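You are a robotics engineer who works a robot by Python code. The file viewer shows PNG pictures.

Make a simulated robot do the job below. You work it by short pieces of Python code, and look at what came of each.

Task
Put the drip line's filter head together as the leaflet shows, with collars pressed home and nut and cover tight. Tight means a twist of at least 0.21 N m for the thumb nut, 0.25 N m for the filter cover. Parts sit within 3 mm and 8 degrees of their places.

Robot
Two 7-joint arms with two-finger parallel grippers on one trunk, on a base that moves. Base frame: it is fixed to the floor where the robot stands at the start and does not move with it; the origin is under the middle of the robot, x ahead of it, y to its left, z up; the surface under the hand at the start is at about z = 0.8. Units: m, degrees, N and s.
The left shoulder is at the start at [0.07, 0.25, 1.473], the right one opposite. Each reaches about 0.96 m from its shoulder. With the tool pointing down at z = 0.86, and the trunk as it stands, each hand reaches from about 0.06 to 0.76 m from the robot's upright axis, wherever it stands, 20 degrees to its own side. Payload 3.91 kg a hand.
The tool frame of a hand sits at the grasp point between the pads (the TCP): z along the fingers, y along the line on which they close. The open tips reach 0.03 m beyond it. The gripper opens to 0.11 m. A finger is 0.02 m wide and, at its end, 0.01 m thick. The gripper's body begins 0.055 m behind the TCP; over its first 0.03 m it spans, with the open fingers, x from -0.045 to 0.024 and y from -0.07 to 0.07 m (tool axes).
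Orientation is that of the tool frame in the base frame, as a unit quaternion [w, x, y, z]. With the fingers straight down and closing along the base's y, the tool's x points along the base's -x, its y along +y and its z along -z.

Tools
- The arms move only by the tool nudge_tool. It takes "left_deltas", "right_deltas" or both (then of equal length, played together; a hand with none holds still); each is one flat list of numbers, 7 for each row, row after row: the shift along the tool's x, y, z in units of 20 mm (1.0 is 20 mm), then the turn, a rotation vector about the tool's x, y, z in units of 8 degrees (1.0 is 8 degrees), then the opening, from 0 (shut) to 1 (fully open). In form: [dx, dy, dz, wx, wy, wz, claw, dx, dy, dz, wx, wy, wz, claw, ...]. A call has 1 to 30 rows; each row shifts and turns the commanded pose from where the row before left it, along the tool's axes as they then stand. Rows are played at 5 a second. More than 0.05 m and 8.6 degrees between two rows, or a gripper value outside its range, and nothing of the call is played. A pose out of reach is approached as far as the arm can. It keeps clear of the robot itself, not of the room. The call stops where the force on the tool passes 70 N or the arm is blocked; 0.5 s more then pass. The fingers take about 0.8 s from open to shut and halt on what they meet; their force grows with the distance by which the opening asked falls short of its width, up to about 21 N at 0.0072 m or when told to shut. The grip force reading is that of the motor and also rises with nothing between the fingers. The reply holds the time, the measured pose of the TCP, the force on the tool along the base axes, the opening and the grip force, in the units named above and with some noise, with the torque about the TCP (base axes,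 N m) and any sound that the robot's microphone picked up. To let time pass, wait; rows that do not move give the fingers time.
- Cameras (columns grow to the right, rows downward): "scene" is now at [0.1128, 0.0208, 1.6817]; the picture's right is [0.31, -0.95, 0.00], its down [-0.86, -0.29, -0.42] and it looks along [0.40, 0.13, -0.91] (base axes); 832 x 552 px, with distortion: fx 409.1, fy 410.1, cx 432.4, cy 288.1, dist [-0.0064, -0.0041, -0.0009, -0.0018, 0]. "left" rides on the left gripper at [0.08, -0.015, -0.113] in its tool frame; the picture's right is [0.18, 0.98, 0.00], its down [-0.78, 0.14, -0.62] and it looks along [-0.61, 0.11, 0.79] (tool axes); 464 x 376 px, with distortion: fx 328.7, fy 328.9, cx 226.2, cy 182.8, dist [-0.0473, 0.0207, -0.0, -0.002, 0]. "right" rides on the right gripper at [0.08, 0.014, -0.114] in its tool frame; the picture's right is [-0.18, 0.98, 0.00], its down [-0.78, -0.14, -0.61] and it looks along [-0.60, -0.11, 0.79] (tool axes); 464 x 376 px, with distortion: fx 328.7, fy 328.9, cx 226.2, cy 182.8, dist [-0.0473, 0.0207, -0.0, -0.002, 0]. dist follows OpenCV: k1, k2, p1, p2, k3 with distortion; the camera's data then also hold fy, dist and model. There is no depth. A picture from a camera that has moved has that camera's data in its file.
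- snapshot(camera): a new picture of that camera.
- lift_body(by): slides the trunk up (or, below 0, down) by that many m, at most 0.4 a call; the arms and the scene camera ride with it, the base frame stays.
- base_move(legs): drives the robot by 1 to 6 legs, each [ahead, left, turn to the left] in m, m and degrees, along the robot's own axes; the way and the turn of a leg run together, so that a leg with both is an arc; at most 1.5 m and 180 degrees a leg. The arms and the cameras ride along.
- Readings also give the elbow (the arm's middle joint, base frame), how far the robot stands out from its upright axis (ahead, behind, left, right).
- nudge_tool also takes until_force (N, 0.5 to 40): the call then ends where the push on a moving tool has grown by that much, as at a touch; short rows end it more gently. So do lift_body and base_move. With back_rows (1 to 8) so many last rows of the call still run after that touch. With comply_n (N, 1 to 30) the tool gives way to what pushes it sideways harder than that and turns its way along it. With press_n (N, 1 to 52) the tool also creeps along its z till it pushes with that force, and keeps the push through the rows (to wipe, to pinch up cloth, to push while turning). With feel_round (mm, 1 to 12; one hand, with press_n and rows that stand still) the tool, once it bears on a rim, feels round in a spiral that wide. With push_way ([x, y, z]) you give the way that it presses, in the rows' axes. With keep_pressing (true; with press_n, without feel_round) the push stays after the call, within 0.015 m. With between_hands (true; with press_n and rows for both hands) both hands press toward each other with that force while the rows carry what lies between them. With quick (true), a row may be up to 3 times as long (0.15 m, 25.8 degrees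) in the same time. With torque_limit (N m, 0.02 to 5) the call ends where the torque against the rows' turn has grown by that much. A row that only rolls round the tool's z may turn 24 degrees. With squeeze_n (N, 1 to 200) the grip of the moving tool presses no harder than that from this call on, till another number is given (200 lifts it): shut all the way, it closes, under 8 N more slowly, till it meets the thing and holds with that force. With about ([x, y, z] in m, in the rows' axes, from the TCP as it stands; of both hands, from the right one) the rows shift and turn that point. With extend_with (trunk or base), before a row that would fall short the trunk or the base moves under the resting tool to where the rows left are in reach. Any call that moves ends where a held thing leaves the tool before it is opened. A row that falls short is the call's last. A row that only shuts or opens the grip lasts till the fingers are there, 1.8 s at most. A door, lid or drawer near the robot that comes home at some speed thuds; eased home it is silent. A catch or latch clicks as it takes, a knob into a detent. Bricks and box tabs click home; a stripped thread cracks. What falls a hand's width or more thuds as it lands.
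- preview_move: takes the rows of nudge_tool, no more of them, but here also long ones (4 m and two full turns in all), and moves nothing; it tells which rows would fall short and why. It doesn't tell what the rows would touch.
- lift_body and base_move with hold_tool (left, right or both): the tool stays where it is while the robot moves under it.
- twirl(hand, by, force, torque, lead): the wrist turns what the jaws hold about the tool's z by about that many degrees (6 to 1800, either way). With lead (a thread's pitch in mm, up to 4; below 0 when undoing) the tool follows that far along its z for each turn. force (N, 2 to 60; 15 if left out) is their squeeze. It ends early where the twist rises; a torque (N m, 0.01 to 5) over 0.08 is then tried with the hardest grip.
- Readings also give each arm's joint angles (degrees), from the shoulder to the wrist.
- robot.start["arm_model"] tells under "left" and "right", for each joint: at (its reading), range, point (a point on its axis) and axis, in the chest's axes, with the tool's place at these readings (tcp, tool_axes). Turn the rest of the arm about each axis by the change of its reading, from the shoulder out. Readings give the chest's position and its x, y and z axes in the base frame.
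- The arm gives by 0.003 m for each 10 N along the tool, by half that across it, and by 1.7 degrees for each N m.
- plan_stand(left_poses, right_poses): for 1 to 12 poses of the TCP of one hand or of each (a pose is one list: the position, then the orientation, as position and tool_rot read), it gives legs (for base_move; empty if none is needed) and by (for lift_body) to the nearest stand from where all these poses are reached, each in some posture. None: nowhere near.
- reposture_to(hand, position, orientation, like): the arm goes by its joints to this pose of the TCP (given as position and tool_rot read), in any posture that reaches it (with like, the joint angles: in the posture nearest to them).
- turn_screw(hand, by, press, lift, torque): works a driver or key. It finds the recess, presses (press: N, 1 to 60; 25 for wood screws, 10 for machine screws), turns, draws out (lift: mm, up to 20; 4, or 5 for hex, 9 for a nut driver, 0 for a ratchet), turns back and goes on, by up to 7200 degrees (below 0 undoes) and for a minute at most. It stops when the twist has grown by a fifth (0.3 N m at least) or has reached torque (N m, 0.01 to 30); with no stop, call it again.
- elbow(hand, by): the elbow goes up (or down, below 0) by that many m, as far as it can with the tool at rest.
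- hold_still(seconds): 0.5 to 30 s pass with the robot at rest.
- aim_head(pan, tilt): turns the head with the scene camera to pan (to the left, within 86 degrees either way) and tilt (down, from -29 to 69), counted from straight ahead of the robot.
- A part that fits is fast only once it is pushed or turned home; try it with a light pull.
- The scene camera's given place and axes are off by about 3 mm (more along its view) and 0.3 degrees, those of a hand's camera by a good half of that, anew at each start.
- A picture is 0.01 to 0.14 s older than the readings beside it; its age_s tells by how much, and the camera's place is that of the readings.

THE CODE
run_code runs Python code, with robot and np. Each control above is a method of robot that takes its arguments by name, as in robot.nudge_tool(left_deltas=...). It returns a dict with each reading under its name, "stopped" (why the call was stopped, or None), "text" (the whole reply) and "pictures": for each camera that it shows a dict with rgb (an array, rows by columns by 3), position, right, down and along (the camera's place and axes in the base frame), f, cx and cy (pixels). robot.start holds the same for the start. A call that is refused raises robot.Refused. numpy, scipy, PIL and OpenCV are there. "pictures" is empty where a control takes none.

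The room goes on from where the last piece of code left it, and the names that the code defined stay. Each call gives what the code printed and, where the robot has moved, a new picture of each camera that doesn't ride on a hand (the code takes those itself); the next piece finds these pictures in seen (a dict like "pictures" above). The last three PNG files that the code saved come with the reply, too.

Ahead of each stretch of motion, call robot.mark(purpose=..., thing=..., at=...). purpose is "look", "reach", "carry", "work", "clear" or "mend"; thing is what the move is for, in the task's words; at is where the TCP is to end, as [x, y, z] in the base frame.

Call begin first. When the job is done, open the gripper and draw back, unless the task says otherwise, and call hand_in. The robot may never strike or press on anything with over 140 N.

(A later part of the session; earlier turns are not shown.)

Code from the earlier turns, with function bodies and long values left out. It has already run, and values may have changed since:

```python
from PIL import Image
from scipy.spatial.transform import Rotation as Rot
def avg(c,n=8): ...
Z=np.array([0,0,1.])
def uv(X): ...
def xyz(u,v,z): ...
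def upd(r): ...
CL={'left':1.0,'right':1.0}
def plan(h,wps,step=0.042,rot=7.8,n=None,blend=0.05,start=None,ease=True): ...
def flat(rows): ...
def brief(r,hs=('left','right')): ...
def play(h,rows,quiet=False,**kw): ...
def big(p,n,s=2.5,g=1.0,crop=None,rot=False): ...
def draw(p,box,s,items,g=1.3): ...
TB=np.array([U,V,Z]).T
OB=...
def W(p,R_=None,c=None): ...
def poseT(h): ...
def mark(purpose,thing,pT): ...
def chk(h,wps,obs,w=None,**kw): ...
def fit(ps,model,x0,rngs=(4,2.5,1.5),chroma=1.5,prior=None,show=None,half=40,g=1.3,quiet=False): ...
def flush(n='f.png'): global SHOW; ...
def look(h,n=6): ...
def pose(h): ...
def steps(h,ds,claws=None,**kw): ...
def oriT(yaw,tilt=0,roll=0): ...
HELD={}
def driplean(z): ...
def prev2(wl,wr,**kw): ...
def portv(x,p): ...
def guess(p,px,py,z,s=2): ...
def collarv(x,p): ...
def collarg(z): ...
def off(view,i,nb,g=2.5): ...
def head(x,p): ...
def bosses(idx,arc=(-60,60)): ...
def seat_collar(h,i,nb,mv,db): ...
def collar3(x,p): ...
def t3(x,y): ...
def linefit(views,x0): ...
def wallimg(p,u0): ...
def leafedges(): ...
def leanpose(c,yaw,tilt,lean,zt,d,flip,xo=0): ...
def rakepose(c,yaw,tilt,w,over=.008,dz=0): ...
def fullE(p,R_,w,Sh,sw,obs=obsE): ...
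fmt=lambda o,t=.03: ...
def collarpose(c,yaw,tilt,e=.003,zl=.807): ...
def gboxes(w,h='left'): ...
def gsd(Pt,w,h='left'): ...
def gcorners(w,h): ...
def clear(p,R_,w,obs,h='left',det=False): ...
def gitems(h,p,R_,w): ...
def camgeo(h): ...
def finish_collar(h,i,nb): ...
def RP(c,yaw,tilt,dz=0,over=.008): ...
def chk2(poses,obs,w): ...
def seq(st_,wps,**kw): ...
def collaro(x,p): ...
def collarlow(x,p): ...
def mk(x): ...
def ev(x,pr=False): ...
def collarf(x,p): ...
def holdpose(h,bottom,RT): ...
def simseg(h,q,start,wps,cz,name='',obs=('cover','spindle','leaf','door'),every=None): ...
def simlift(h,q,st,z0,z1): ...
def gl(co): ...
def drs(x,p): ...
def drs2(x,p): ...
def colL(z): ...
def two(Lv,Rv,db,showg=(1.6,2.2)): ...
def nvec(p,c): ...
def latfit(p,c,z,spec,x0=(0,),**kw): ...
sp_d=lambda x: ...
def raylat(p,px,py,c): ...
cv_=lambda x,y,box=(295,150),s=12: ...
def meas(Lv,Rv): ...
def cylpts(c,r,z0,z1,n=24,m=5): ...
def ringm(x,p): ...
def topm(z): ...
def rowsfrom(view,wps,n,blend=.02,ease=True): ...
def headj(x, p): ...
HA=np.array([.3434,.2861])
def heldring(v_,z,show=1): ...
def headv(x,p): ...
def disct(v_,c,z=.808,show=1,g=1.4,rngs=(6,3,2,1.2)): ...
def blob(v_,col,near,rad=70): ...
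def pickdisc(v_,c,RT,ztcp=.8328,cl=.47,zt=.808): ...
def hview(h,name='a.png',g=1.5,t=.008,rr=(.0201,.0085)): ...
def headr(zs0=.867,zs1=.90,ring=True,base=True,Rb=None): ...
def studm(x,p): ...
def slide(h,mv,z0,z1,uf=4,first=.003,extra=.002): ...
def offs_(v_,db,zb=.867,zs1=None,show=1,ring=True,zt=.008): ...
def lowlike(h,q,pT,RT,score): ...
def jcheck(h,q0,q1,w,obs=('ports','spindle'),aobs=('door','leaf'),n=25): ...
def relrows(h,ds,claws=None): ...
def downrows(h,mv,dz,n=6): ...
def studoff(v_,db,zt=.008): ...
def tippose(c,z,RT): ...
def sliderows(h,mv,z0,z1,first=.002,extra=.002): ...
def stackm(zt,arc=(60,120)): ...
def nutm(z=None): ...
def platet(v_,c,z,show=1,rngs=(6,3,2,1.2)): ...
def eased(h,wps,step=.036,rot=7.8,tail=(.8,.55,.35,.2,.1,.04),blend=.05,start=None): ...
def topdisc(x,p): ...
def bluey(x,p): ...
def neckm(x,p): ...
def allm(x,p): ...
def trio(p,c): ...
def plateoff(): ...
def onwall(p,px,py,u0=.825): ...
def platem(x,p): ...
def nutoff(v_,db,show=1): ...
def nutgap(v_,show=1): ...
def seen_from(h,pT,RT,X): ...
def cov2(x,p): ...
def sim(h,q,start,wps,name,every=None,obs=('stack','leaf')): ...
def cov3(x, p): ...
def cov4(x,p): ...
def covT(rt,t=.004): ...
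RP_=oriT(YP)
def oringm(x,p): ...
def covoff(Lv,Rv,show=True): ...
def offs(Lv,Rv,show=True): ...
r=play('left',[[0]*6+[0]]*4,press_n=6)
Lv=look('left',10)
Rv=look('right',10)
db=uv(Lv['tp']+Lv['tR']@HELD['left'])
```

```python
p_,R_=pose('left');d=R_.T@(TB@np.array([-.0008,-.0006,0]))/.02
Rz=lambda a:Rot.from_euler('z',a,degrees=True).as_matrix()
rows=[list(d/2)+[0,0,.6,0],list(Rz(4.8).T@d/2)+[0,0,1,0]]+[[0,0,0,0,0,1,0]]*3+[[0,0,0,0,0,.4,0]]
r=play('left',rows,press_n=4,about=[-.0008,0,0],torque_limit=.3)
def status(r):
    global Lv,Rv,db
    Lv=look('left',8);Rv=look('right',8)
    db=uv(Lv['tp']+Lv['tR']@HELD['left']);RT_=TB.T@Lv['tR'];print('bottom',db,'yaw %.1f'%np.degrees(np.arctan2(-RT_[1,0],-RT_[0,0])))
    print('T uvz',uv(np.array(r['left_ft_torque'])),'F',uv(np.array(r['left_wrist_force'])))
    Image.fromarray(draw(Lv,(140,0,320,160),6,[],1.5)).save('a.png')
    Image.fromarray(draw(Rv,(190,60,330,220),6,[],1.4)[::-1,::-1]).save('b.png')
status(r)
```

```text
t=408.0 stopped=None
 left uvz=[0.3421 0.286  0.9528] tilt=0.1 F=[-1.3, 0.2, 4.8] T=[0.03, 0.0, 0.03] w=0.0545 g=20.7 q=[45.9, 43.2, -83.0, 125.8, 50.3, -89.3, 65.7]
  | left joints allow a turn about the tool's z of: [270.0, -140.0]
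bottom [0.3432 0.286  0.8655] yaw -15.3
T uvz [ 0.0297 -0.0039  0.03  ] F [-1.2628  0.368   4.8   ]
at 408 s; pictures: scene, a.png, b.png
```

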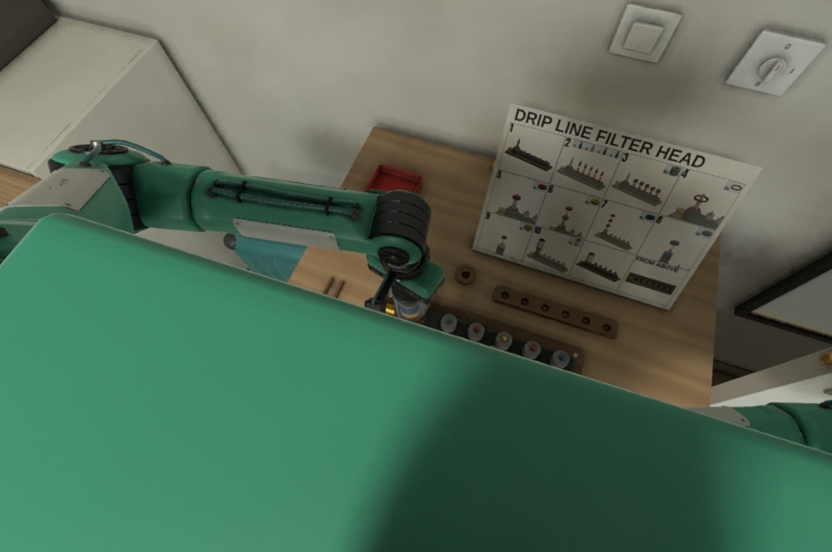

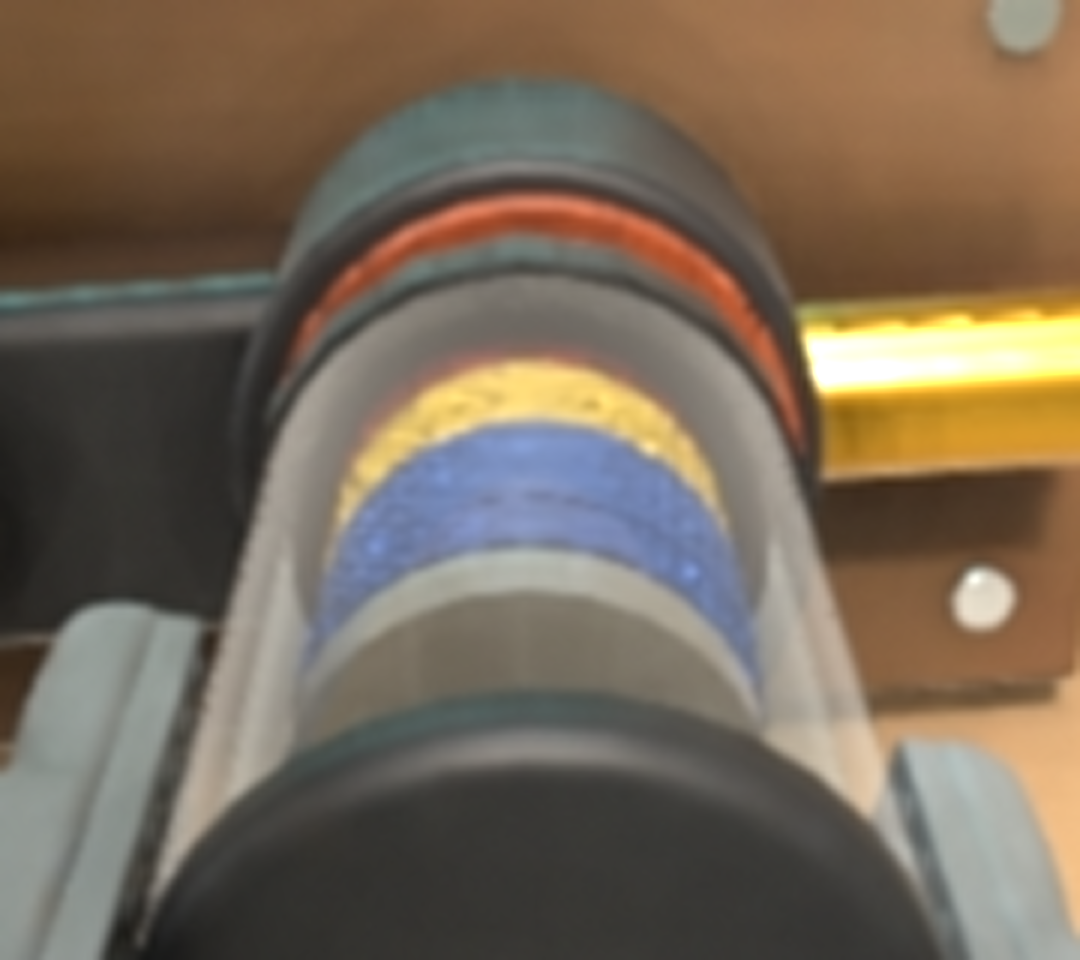

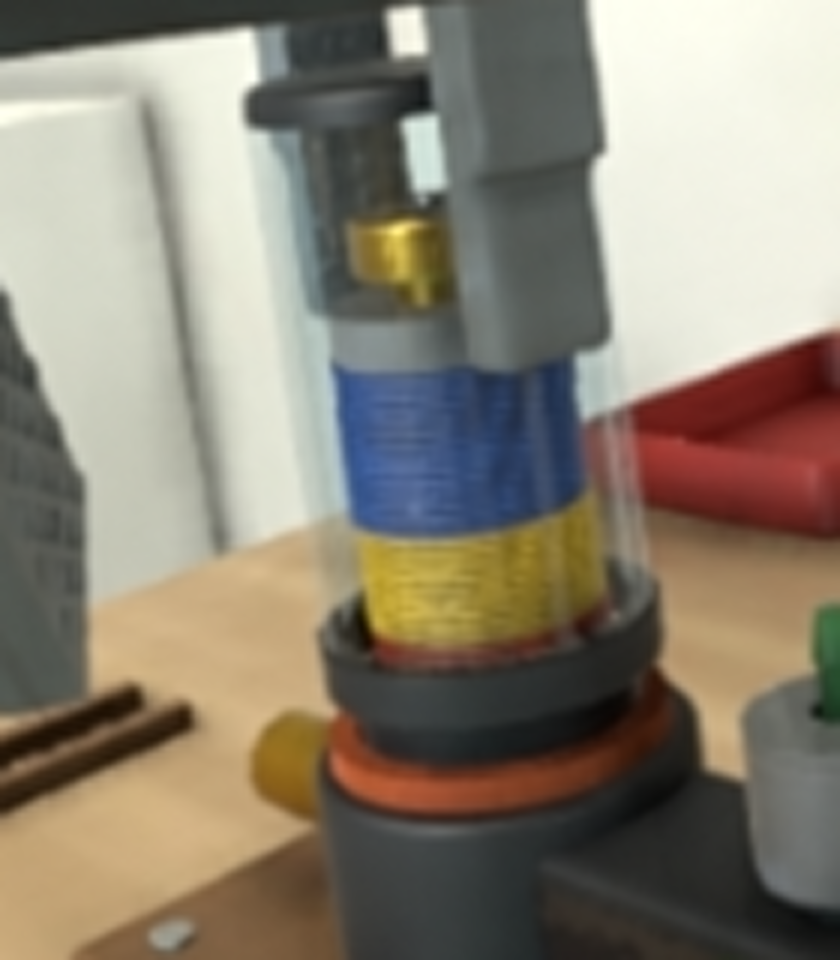

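```python
z0_=db[2]
rows=[[0,0,0,0,0,.7,0]]+[[0,0,0,0,0,1.06,0]]*28+[[0,0,0,0,0,.6,0]]
print(robot.preview_move(left_deltas=flat(rows))['text'])
r=play('left',rows,press_n=4,about=[-.0007,0,0],torque_limit=.3)
status(r);print('sank',z0_-db[2],'elbow',uv(np.array(r['left_elbow'])))
```

```text
every row is in reach
t=414.4 stopped=None
 left uvz=[0.3421 0.2859 0.9505] tilt=0.2 F=[1.2, 0.4, 2.0] T=[-0.08, 0.25, 0.04] w=0.0545 g=21.2 q=[81.7, 36.4, -124.1, 125.7, 59.2, -63.8, -164.5]
  | left joints allow a turn about the tool's z of: [20.0, -360.0]
bottom [0.342  0.2868 0.864 ] yaw 96.8
T uvz [-0.0467  0.2583  0.04  ] F [1.2419 0.2399 2.    ]
sank 0.001500807393220005 elbow [0.371  0.6156 1.3157]
at 414 s; pictures: scene, a.png, b.png
```

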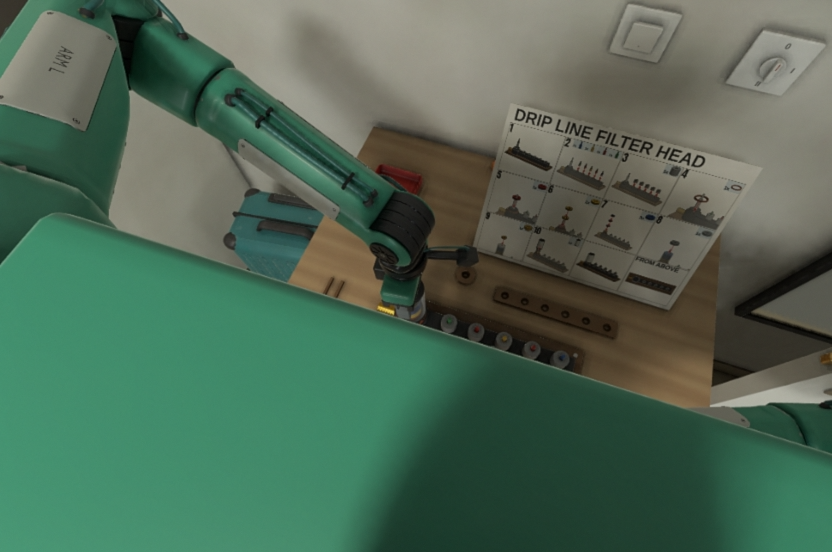

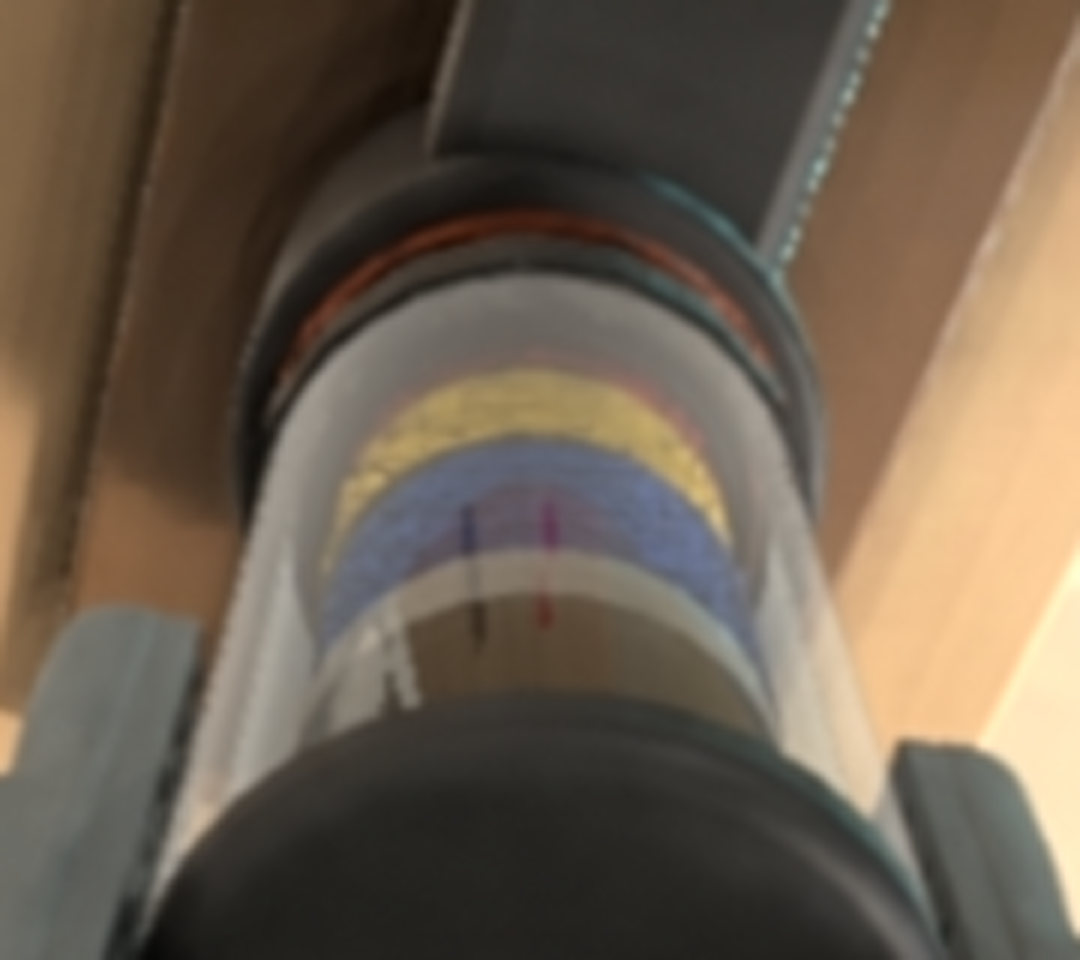

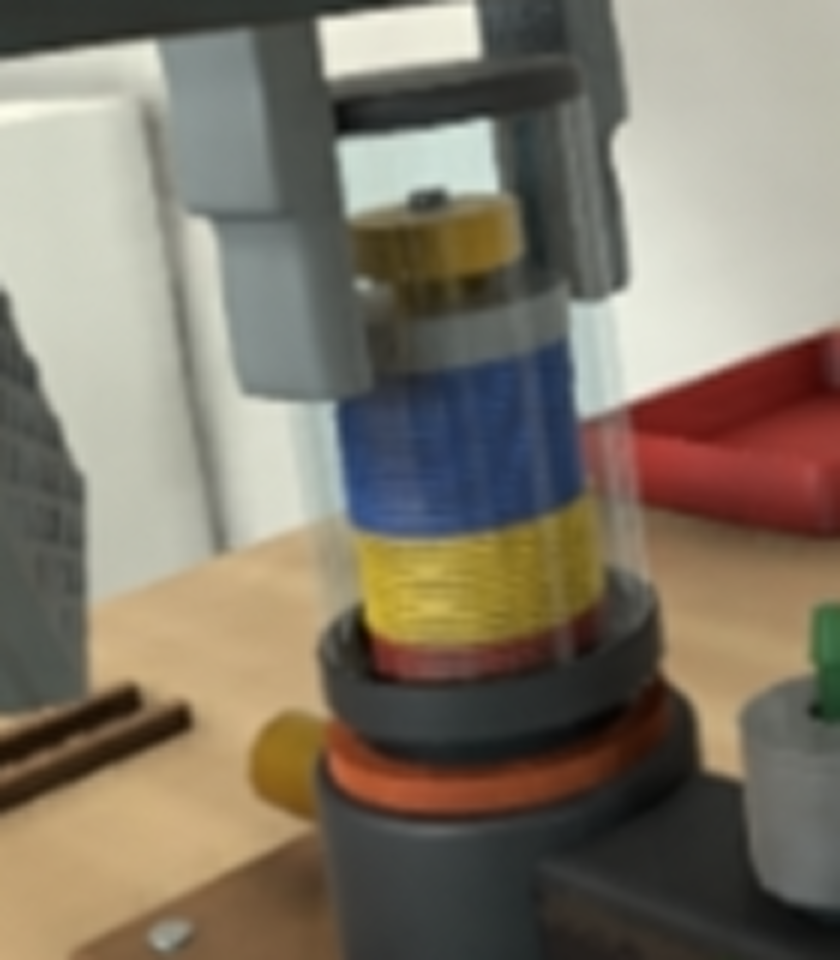

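```python
r=upd(robot.twirl(hand='left',by=1080,force=18,torque=.33,lead=3.5))
brief(r,('left',));CL['left']=r['left_gripper_width']/.11
status(r);print('elbow',uv(np.array(r['left_elbow'])))
```

```text
t=473.4 stopped=the twist at the wrist rose to the torque asked for
 left uvz=[0.3427 0.2864 0.9453] tilt=0.7 F=[-0.2, -0.5, 0.3] T=[0.04, -0.01, 0.02] w=0.0686 g=0.2 q=[42.7, 42.5, -80.5, 125.0, 48.2, -90.8, -24.8]
  | left_mean force: [0.01, 0.02, -0.01]
  | right_mean force: [-0.21, -0.02, 0.23]
  | fingers rolled: 798.0
  | strokes: 7
bottom [0.3429 0.2871 0.8582] yaw -104.2
T uvz [ 0.0384 -0.0151  0.02  ] F [-0.2636 -0.4696  0.3   ]
elbow [0.2558 0.6455 1.1499]
at 473 s; pictures: scene, a.png, b.png
```

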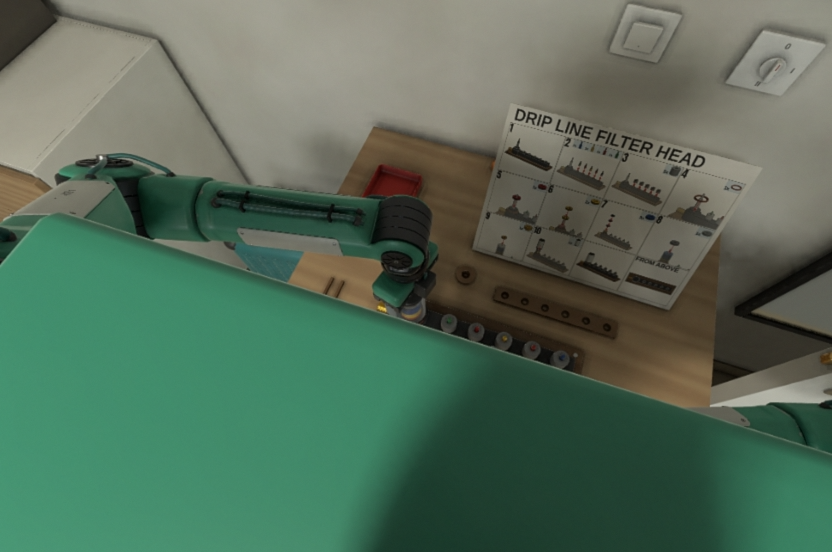

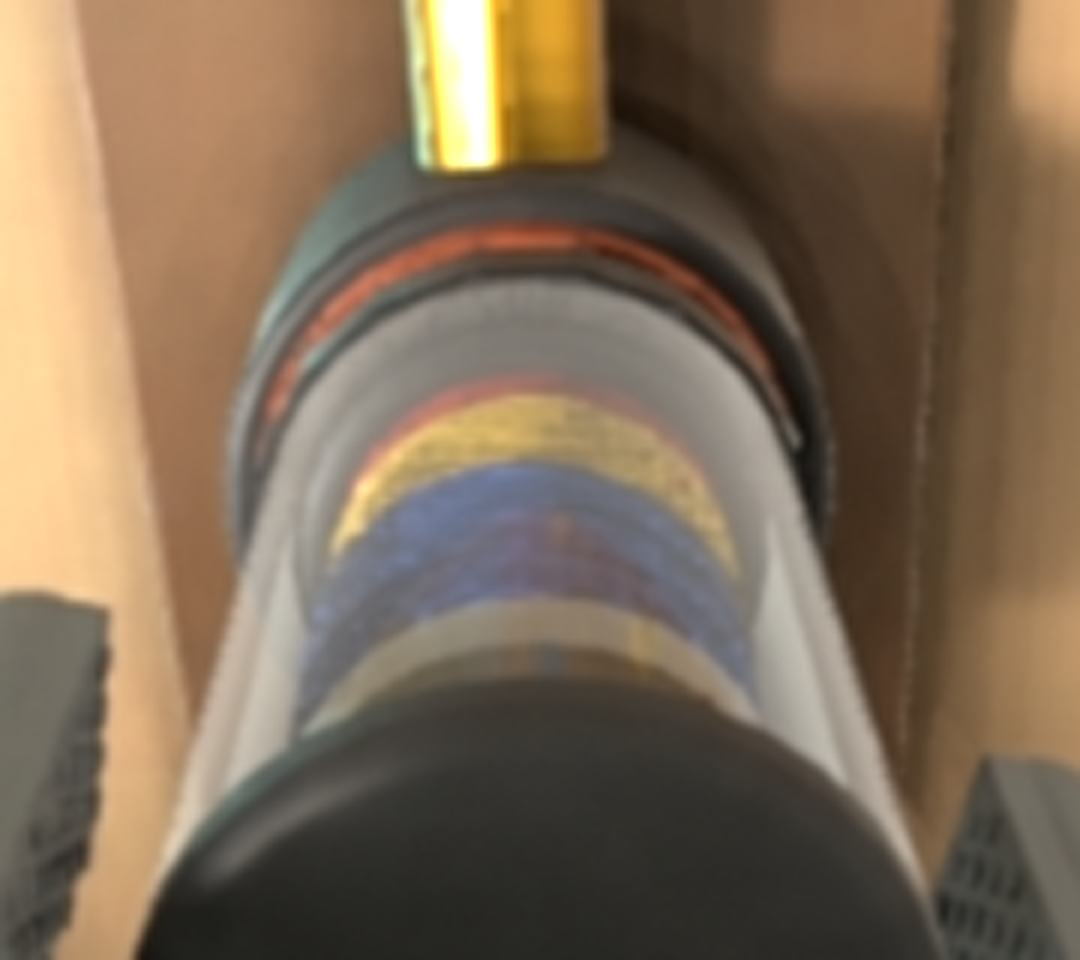

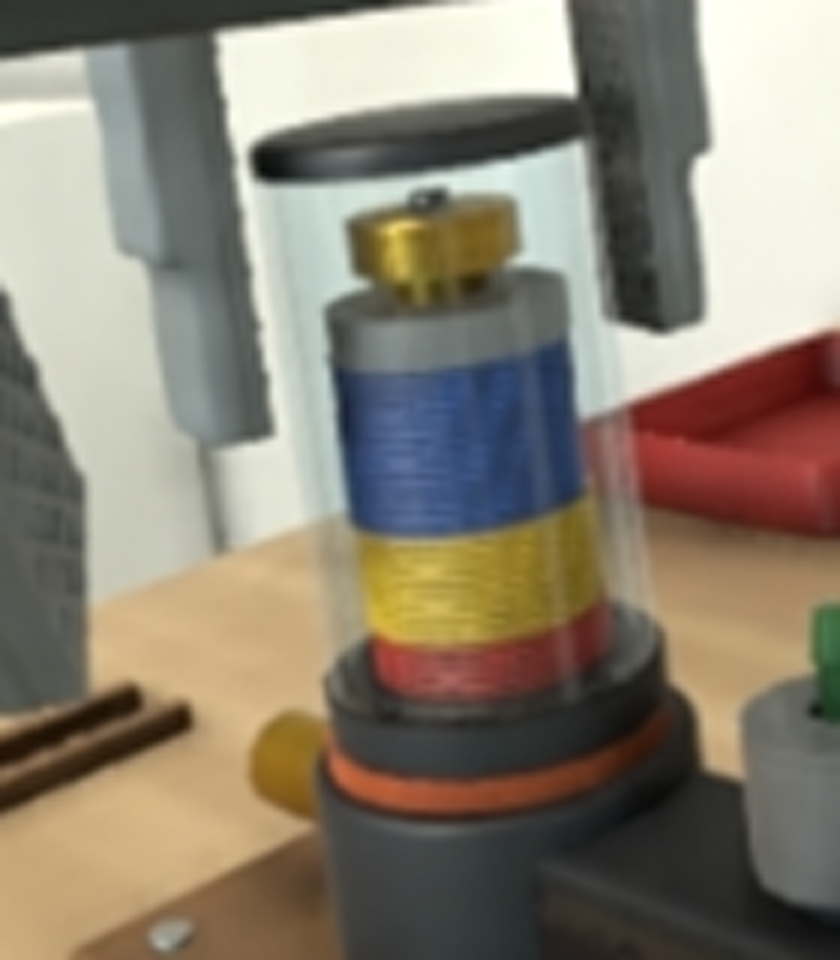

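```python
Rv0=Rv
p_,R_=pose('left');RT_=TB.T@R_
ax=np.cross(R_[:,2],[0,0,-1.]);rv=np.degrees(R_.T@ax)/8;print(rv*8)
xt=fit(Lv,covT(.0275),[0,0,-.009],rngs=(6,4,2.5,1.5));print('cover top in tool',xt)
rows=[[xt[0]/.02*.7,xt[1]/.02*.7,0]+list(rv*.85)+[.56],[0]*6+[0]]
r=play('left',rows,squeeze_n=200)
T0=np.array(r['left_ft_torque']);y0=np.degrees(np.arctan2(*(-(TB.T@pose('left')[1])[[1,0],0])))
r=play('left',[[0,0,0,0,0,.6/8,0]]*25,torque_limit=.34)
y1=np.degrees(np.arctan2(*(-(TB.T@pose('left')[1])[[1,0],0])))
print('twist before',T0,'after',r['left_ft_torque'],'hand turned %.1f deg'%(y0-y1))
status(r)
```

```text
[-0.0513 -0.7447  0.    ]
fit [-0.0004 -0.     -0.0096] med res 0.06
cover top in tool [-0.0004 -0.     -0.0096]
t=474.4 stopped=None
 left uvz=[0.3429 0.2864 0.9451] tilt=0.4 F=[2.3, 1.0, 1.7] T=[-0.04, -0.19, 0.04] w=0.0537 g=20.8 q=[42.6, 42.7, -80.3, 125.2, 48.2, -90.4, -24.9]
  | left joints allow a turn about the tool's z of: [180.0, -230.0]
t=475.6 stopped=stopped in row 4 (left hand): the torque grew by the amount asked; the commanded pose is now the measured one
 left uvz=[0.3432 0.2865 0.9455] tilt=0.4 F=[0.4, 0.5, 0.2] T=[0.2, 0.38, -0.11] w=0.0537 g=21.0 q=[42.8, 42.8, -80.5, 125.1, 48.4, -90.2, -26.1]
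  | left joints allow a turn about the tool's z of: [180.0, -230.0]
  | stopped in row 4 (left hand): the torque grew by the amount asked; the commanded pose is now the measured one
twist before [-0.04 -0.19  0.04] after [0.2, 0.38, -0.11] hand turned 1.2 deg
bottom [0.3439 0.2865 0.8583] yaw -105.3
T uvz [ 0.2479  0.3506 -0.11  ] F [0.4618 0.4435 0.2   ]
at 476 s; pictures: scene, a.png, b.png
```

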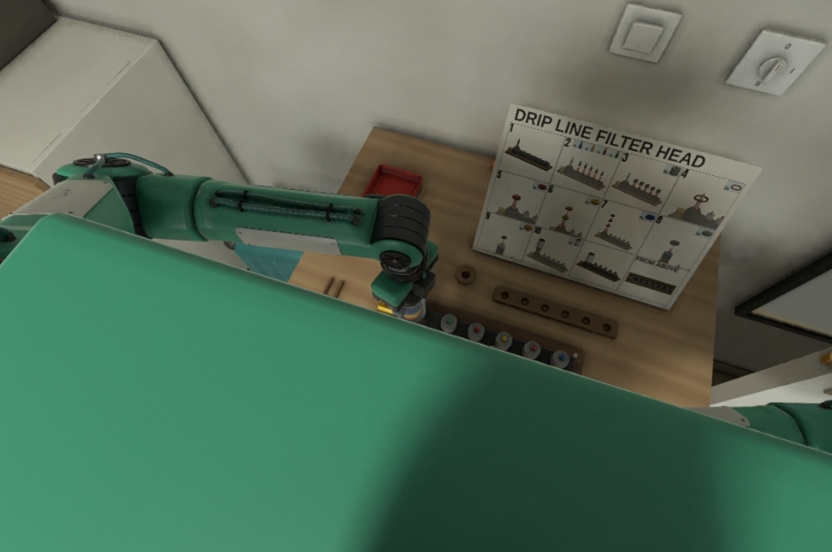

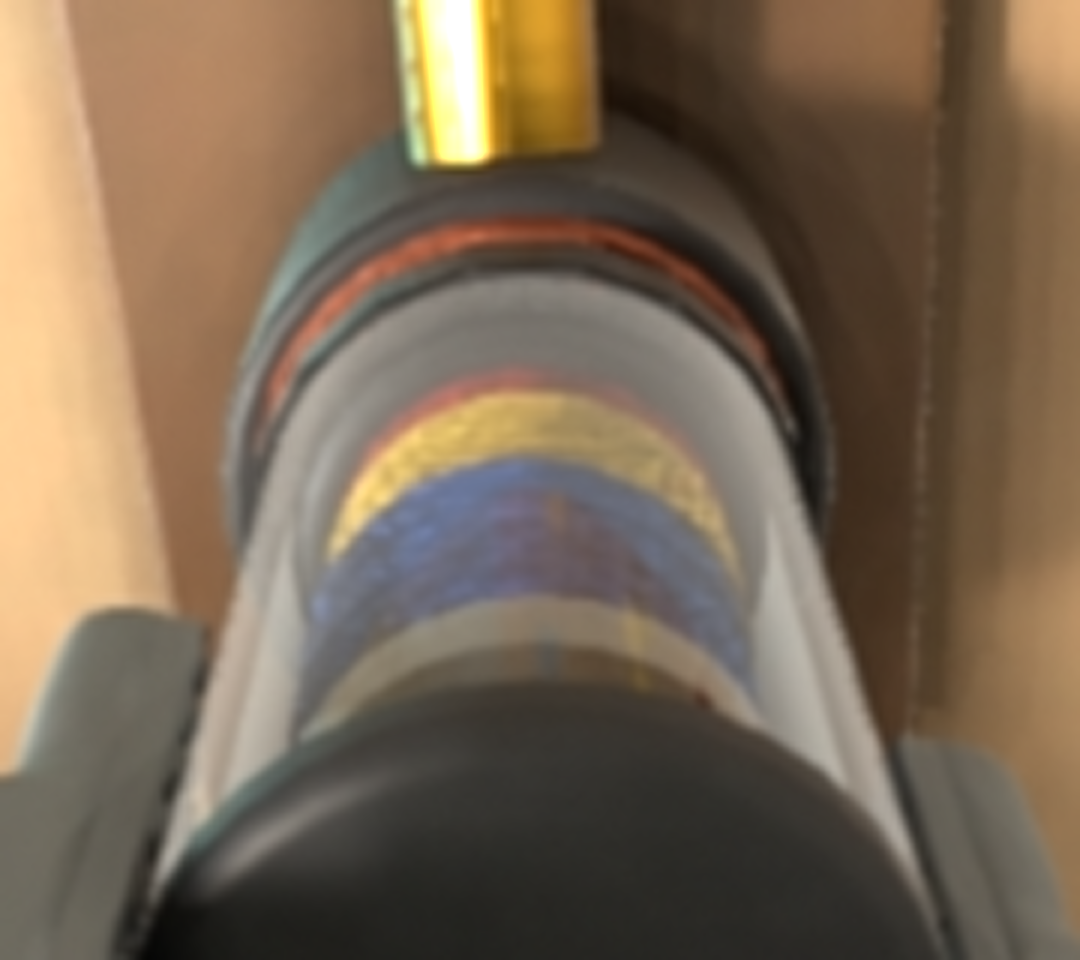

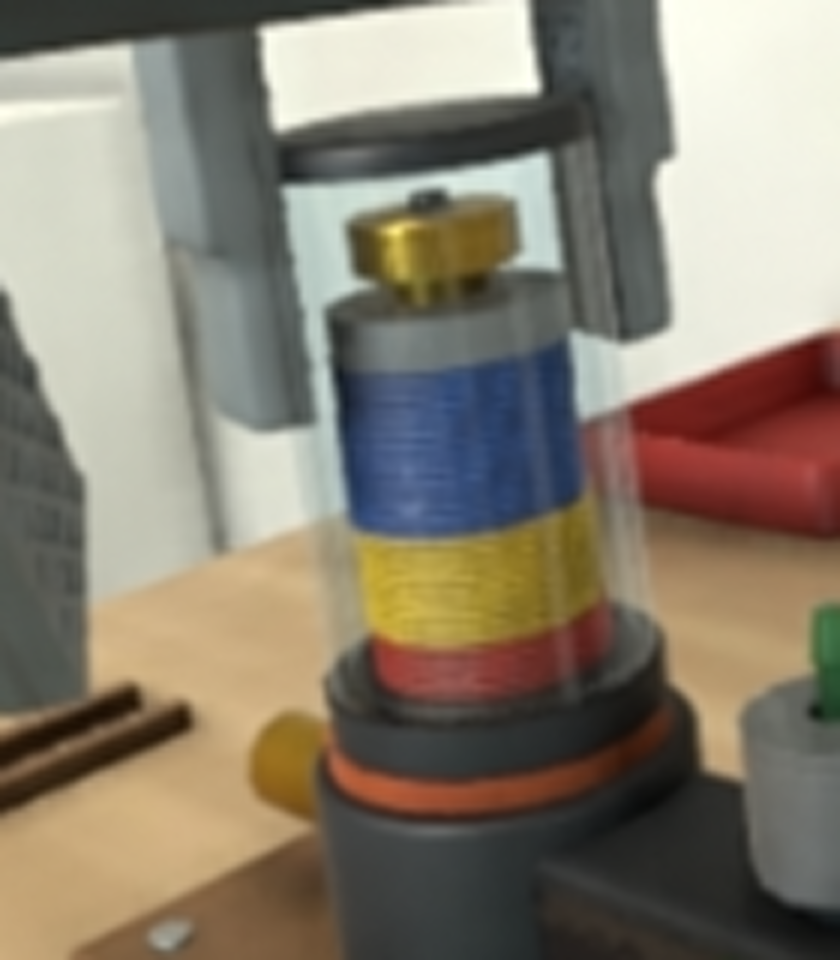

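```python
pl,Rl=poseT('left')
pT=np.array([.315,.47,1.03]);RT=oriT(-85,22)
CL['left']=.72
wps=[W(pl+[0,0,.075],Rl,.75),W(pT,RT,.8)]
OB['covered']=np.array([[HA[0]+.0285*np.cos(a),HA[1]+.0285*np.sin(a),z] for a in np.linspace(0,2*np.pi,36,endpoint=False) for z in np.linspace(.856,.955,12)])
chk('left',wps,['covered','ports'],w=.079,blend=.03)
rows,_=plan('left',wps,blend=.03);rows=[[0]*6+[.72]]+rows
print(robot.preview_move(left_deltas=flat(rows))['text'])
mark('clear','filter cover',pT)
r=play('left',rows)
Lf=look('left',8);Rf=look('right',8)
big(Lf,'a.png',2.5,1.3,rot=True);big(Rf,'b.png',2.5,1.3,rot=True)
sc=avg('scene',8);big(sc,'c.png',4,1.3,(340,90,780,400))
```

```text
clearance {'covered': 10.8}
every row is in reach
t=478.7 stopped=None
 left uvz=[0.3114 0.4712 1.0297] tilt=21.7 F=[-0.4, -0.1, -0.1] T=[-0.03, 0.02, 0.02] w=0.0876 g=0.0 q=[33.2, 88.3, -65.5, 133.7, 80.9, -51.2, -43.1]
  | left joints allow a turn about the tool's z of: [120.0, -210.0]
at 479 s; pictures: scene, a.png, b.png, c.png
```

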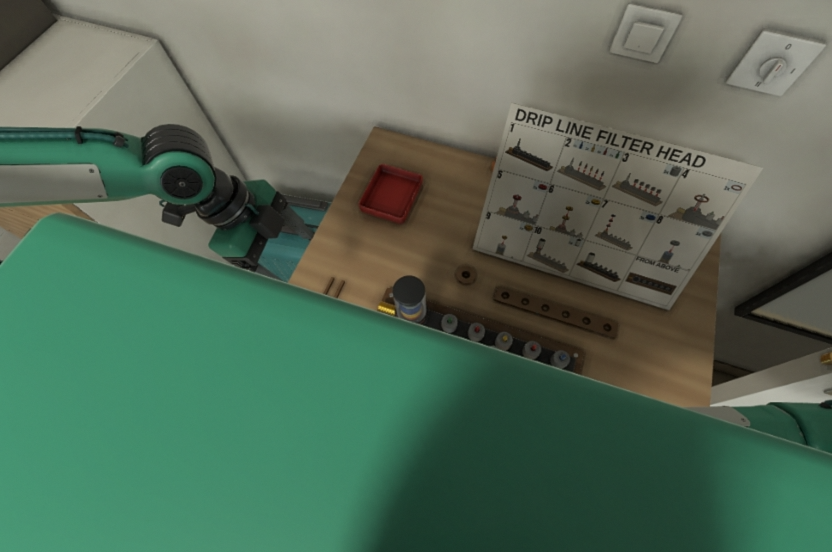

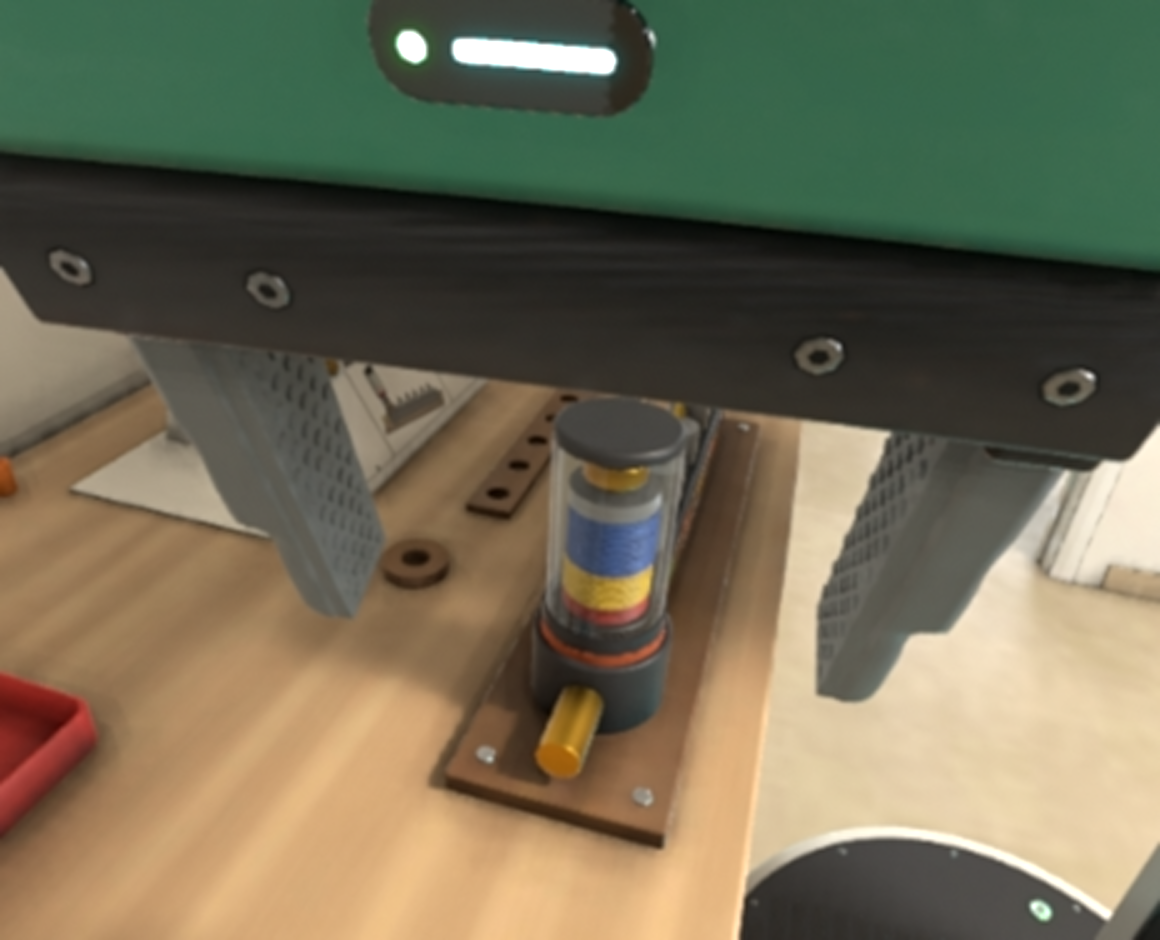

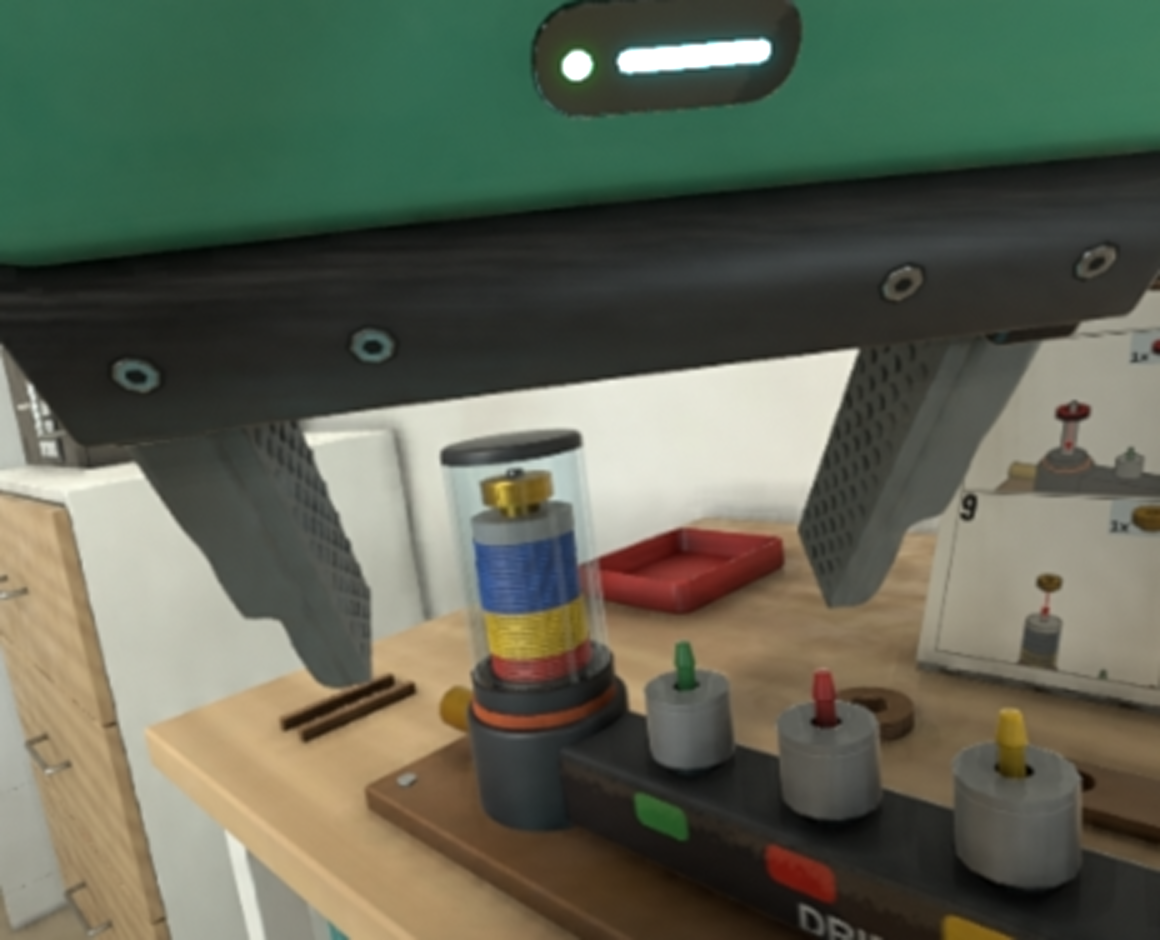

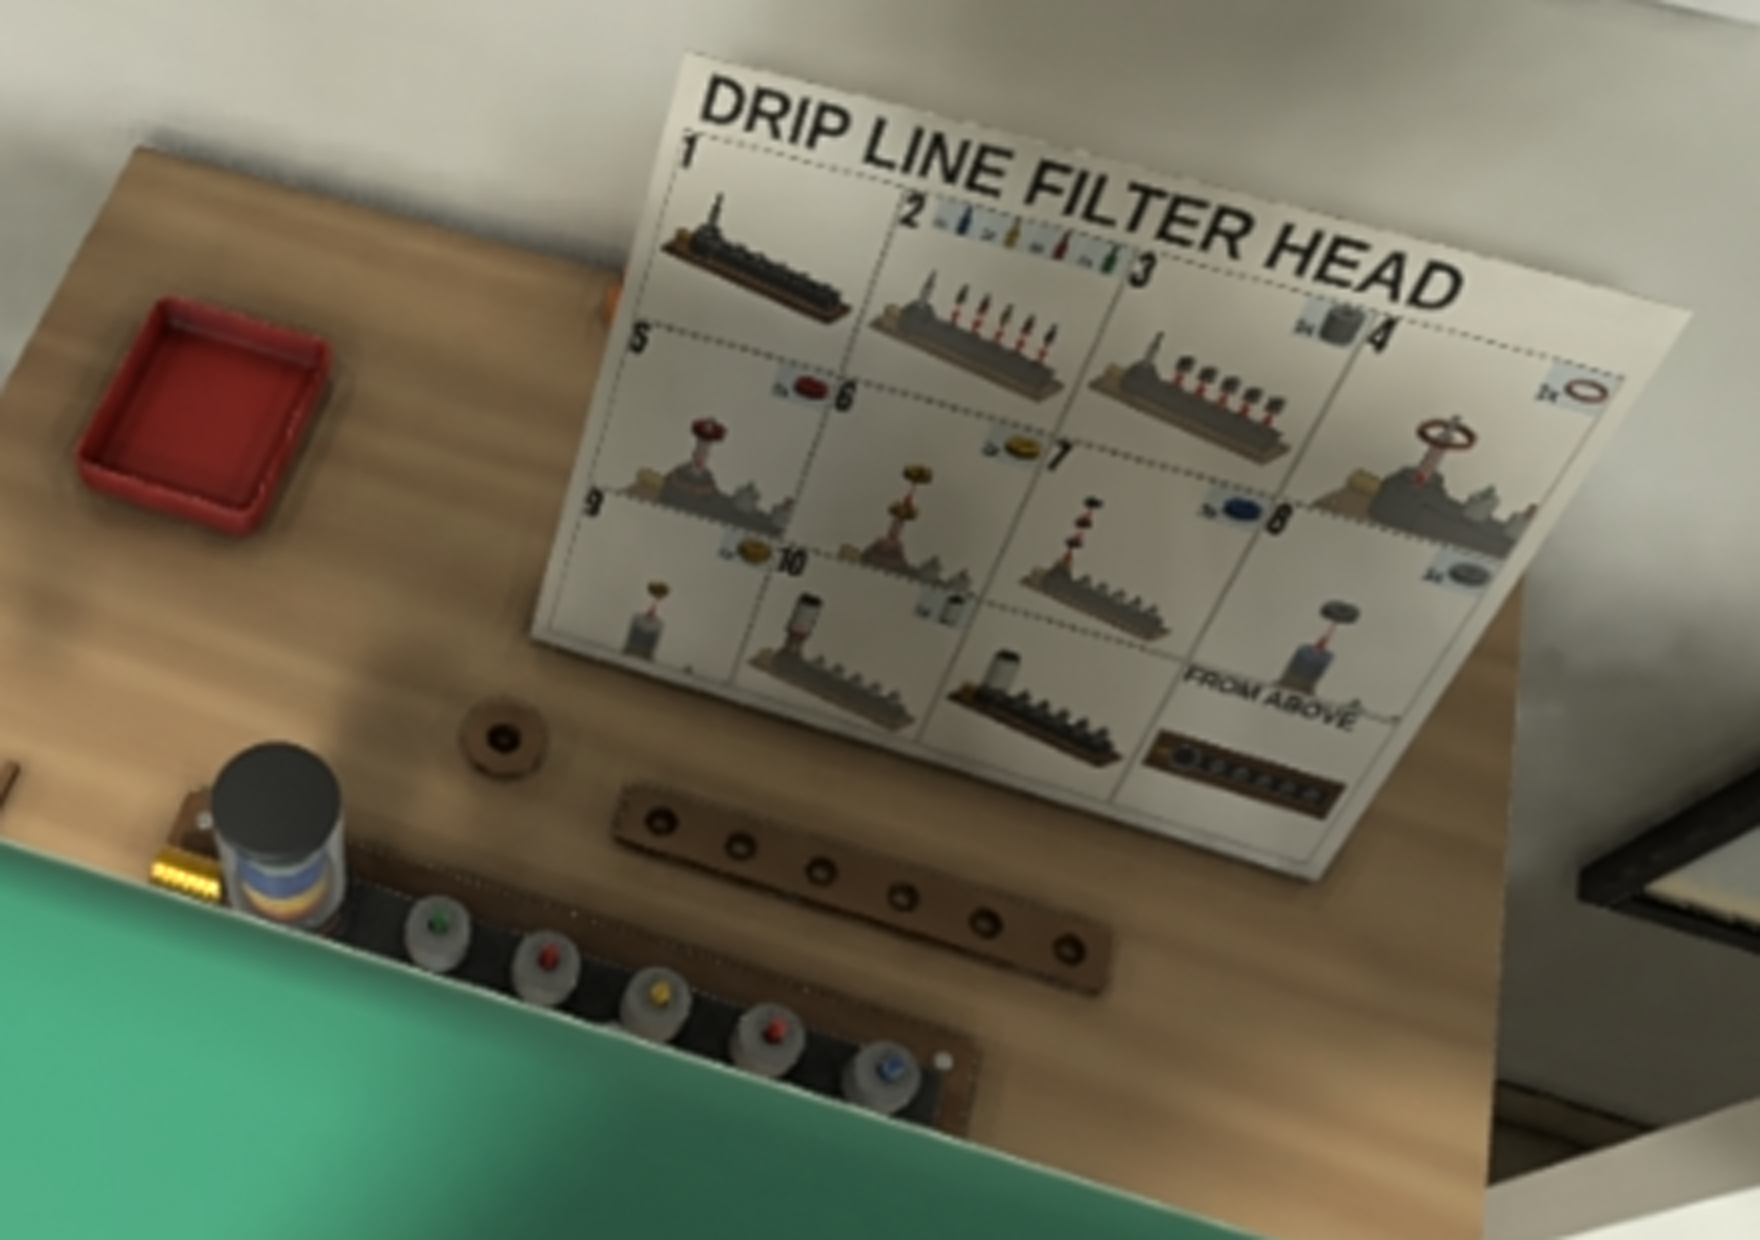

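Request:
hand_in()

```text
Handed in.
```

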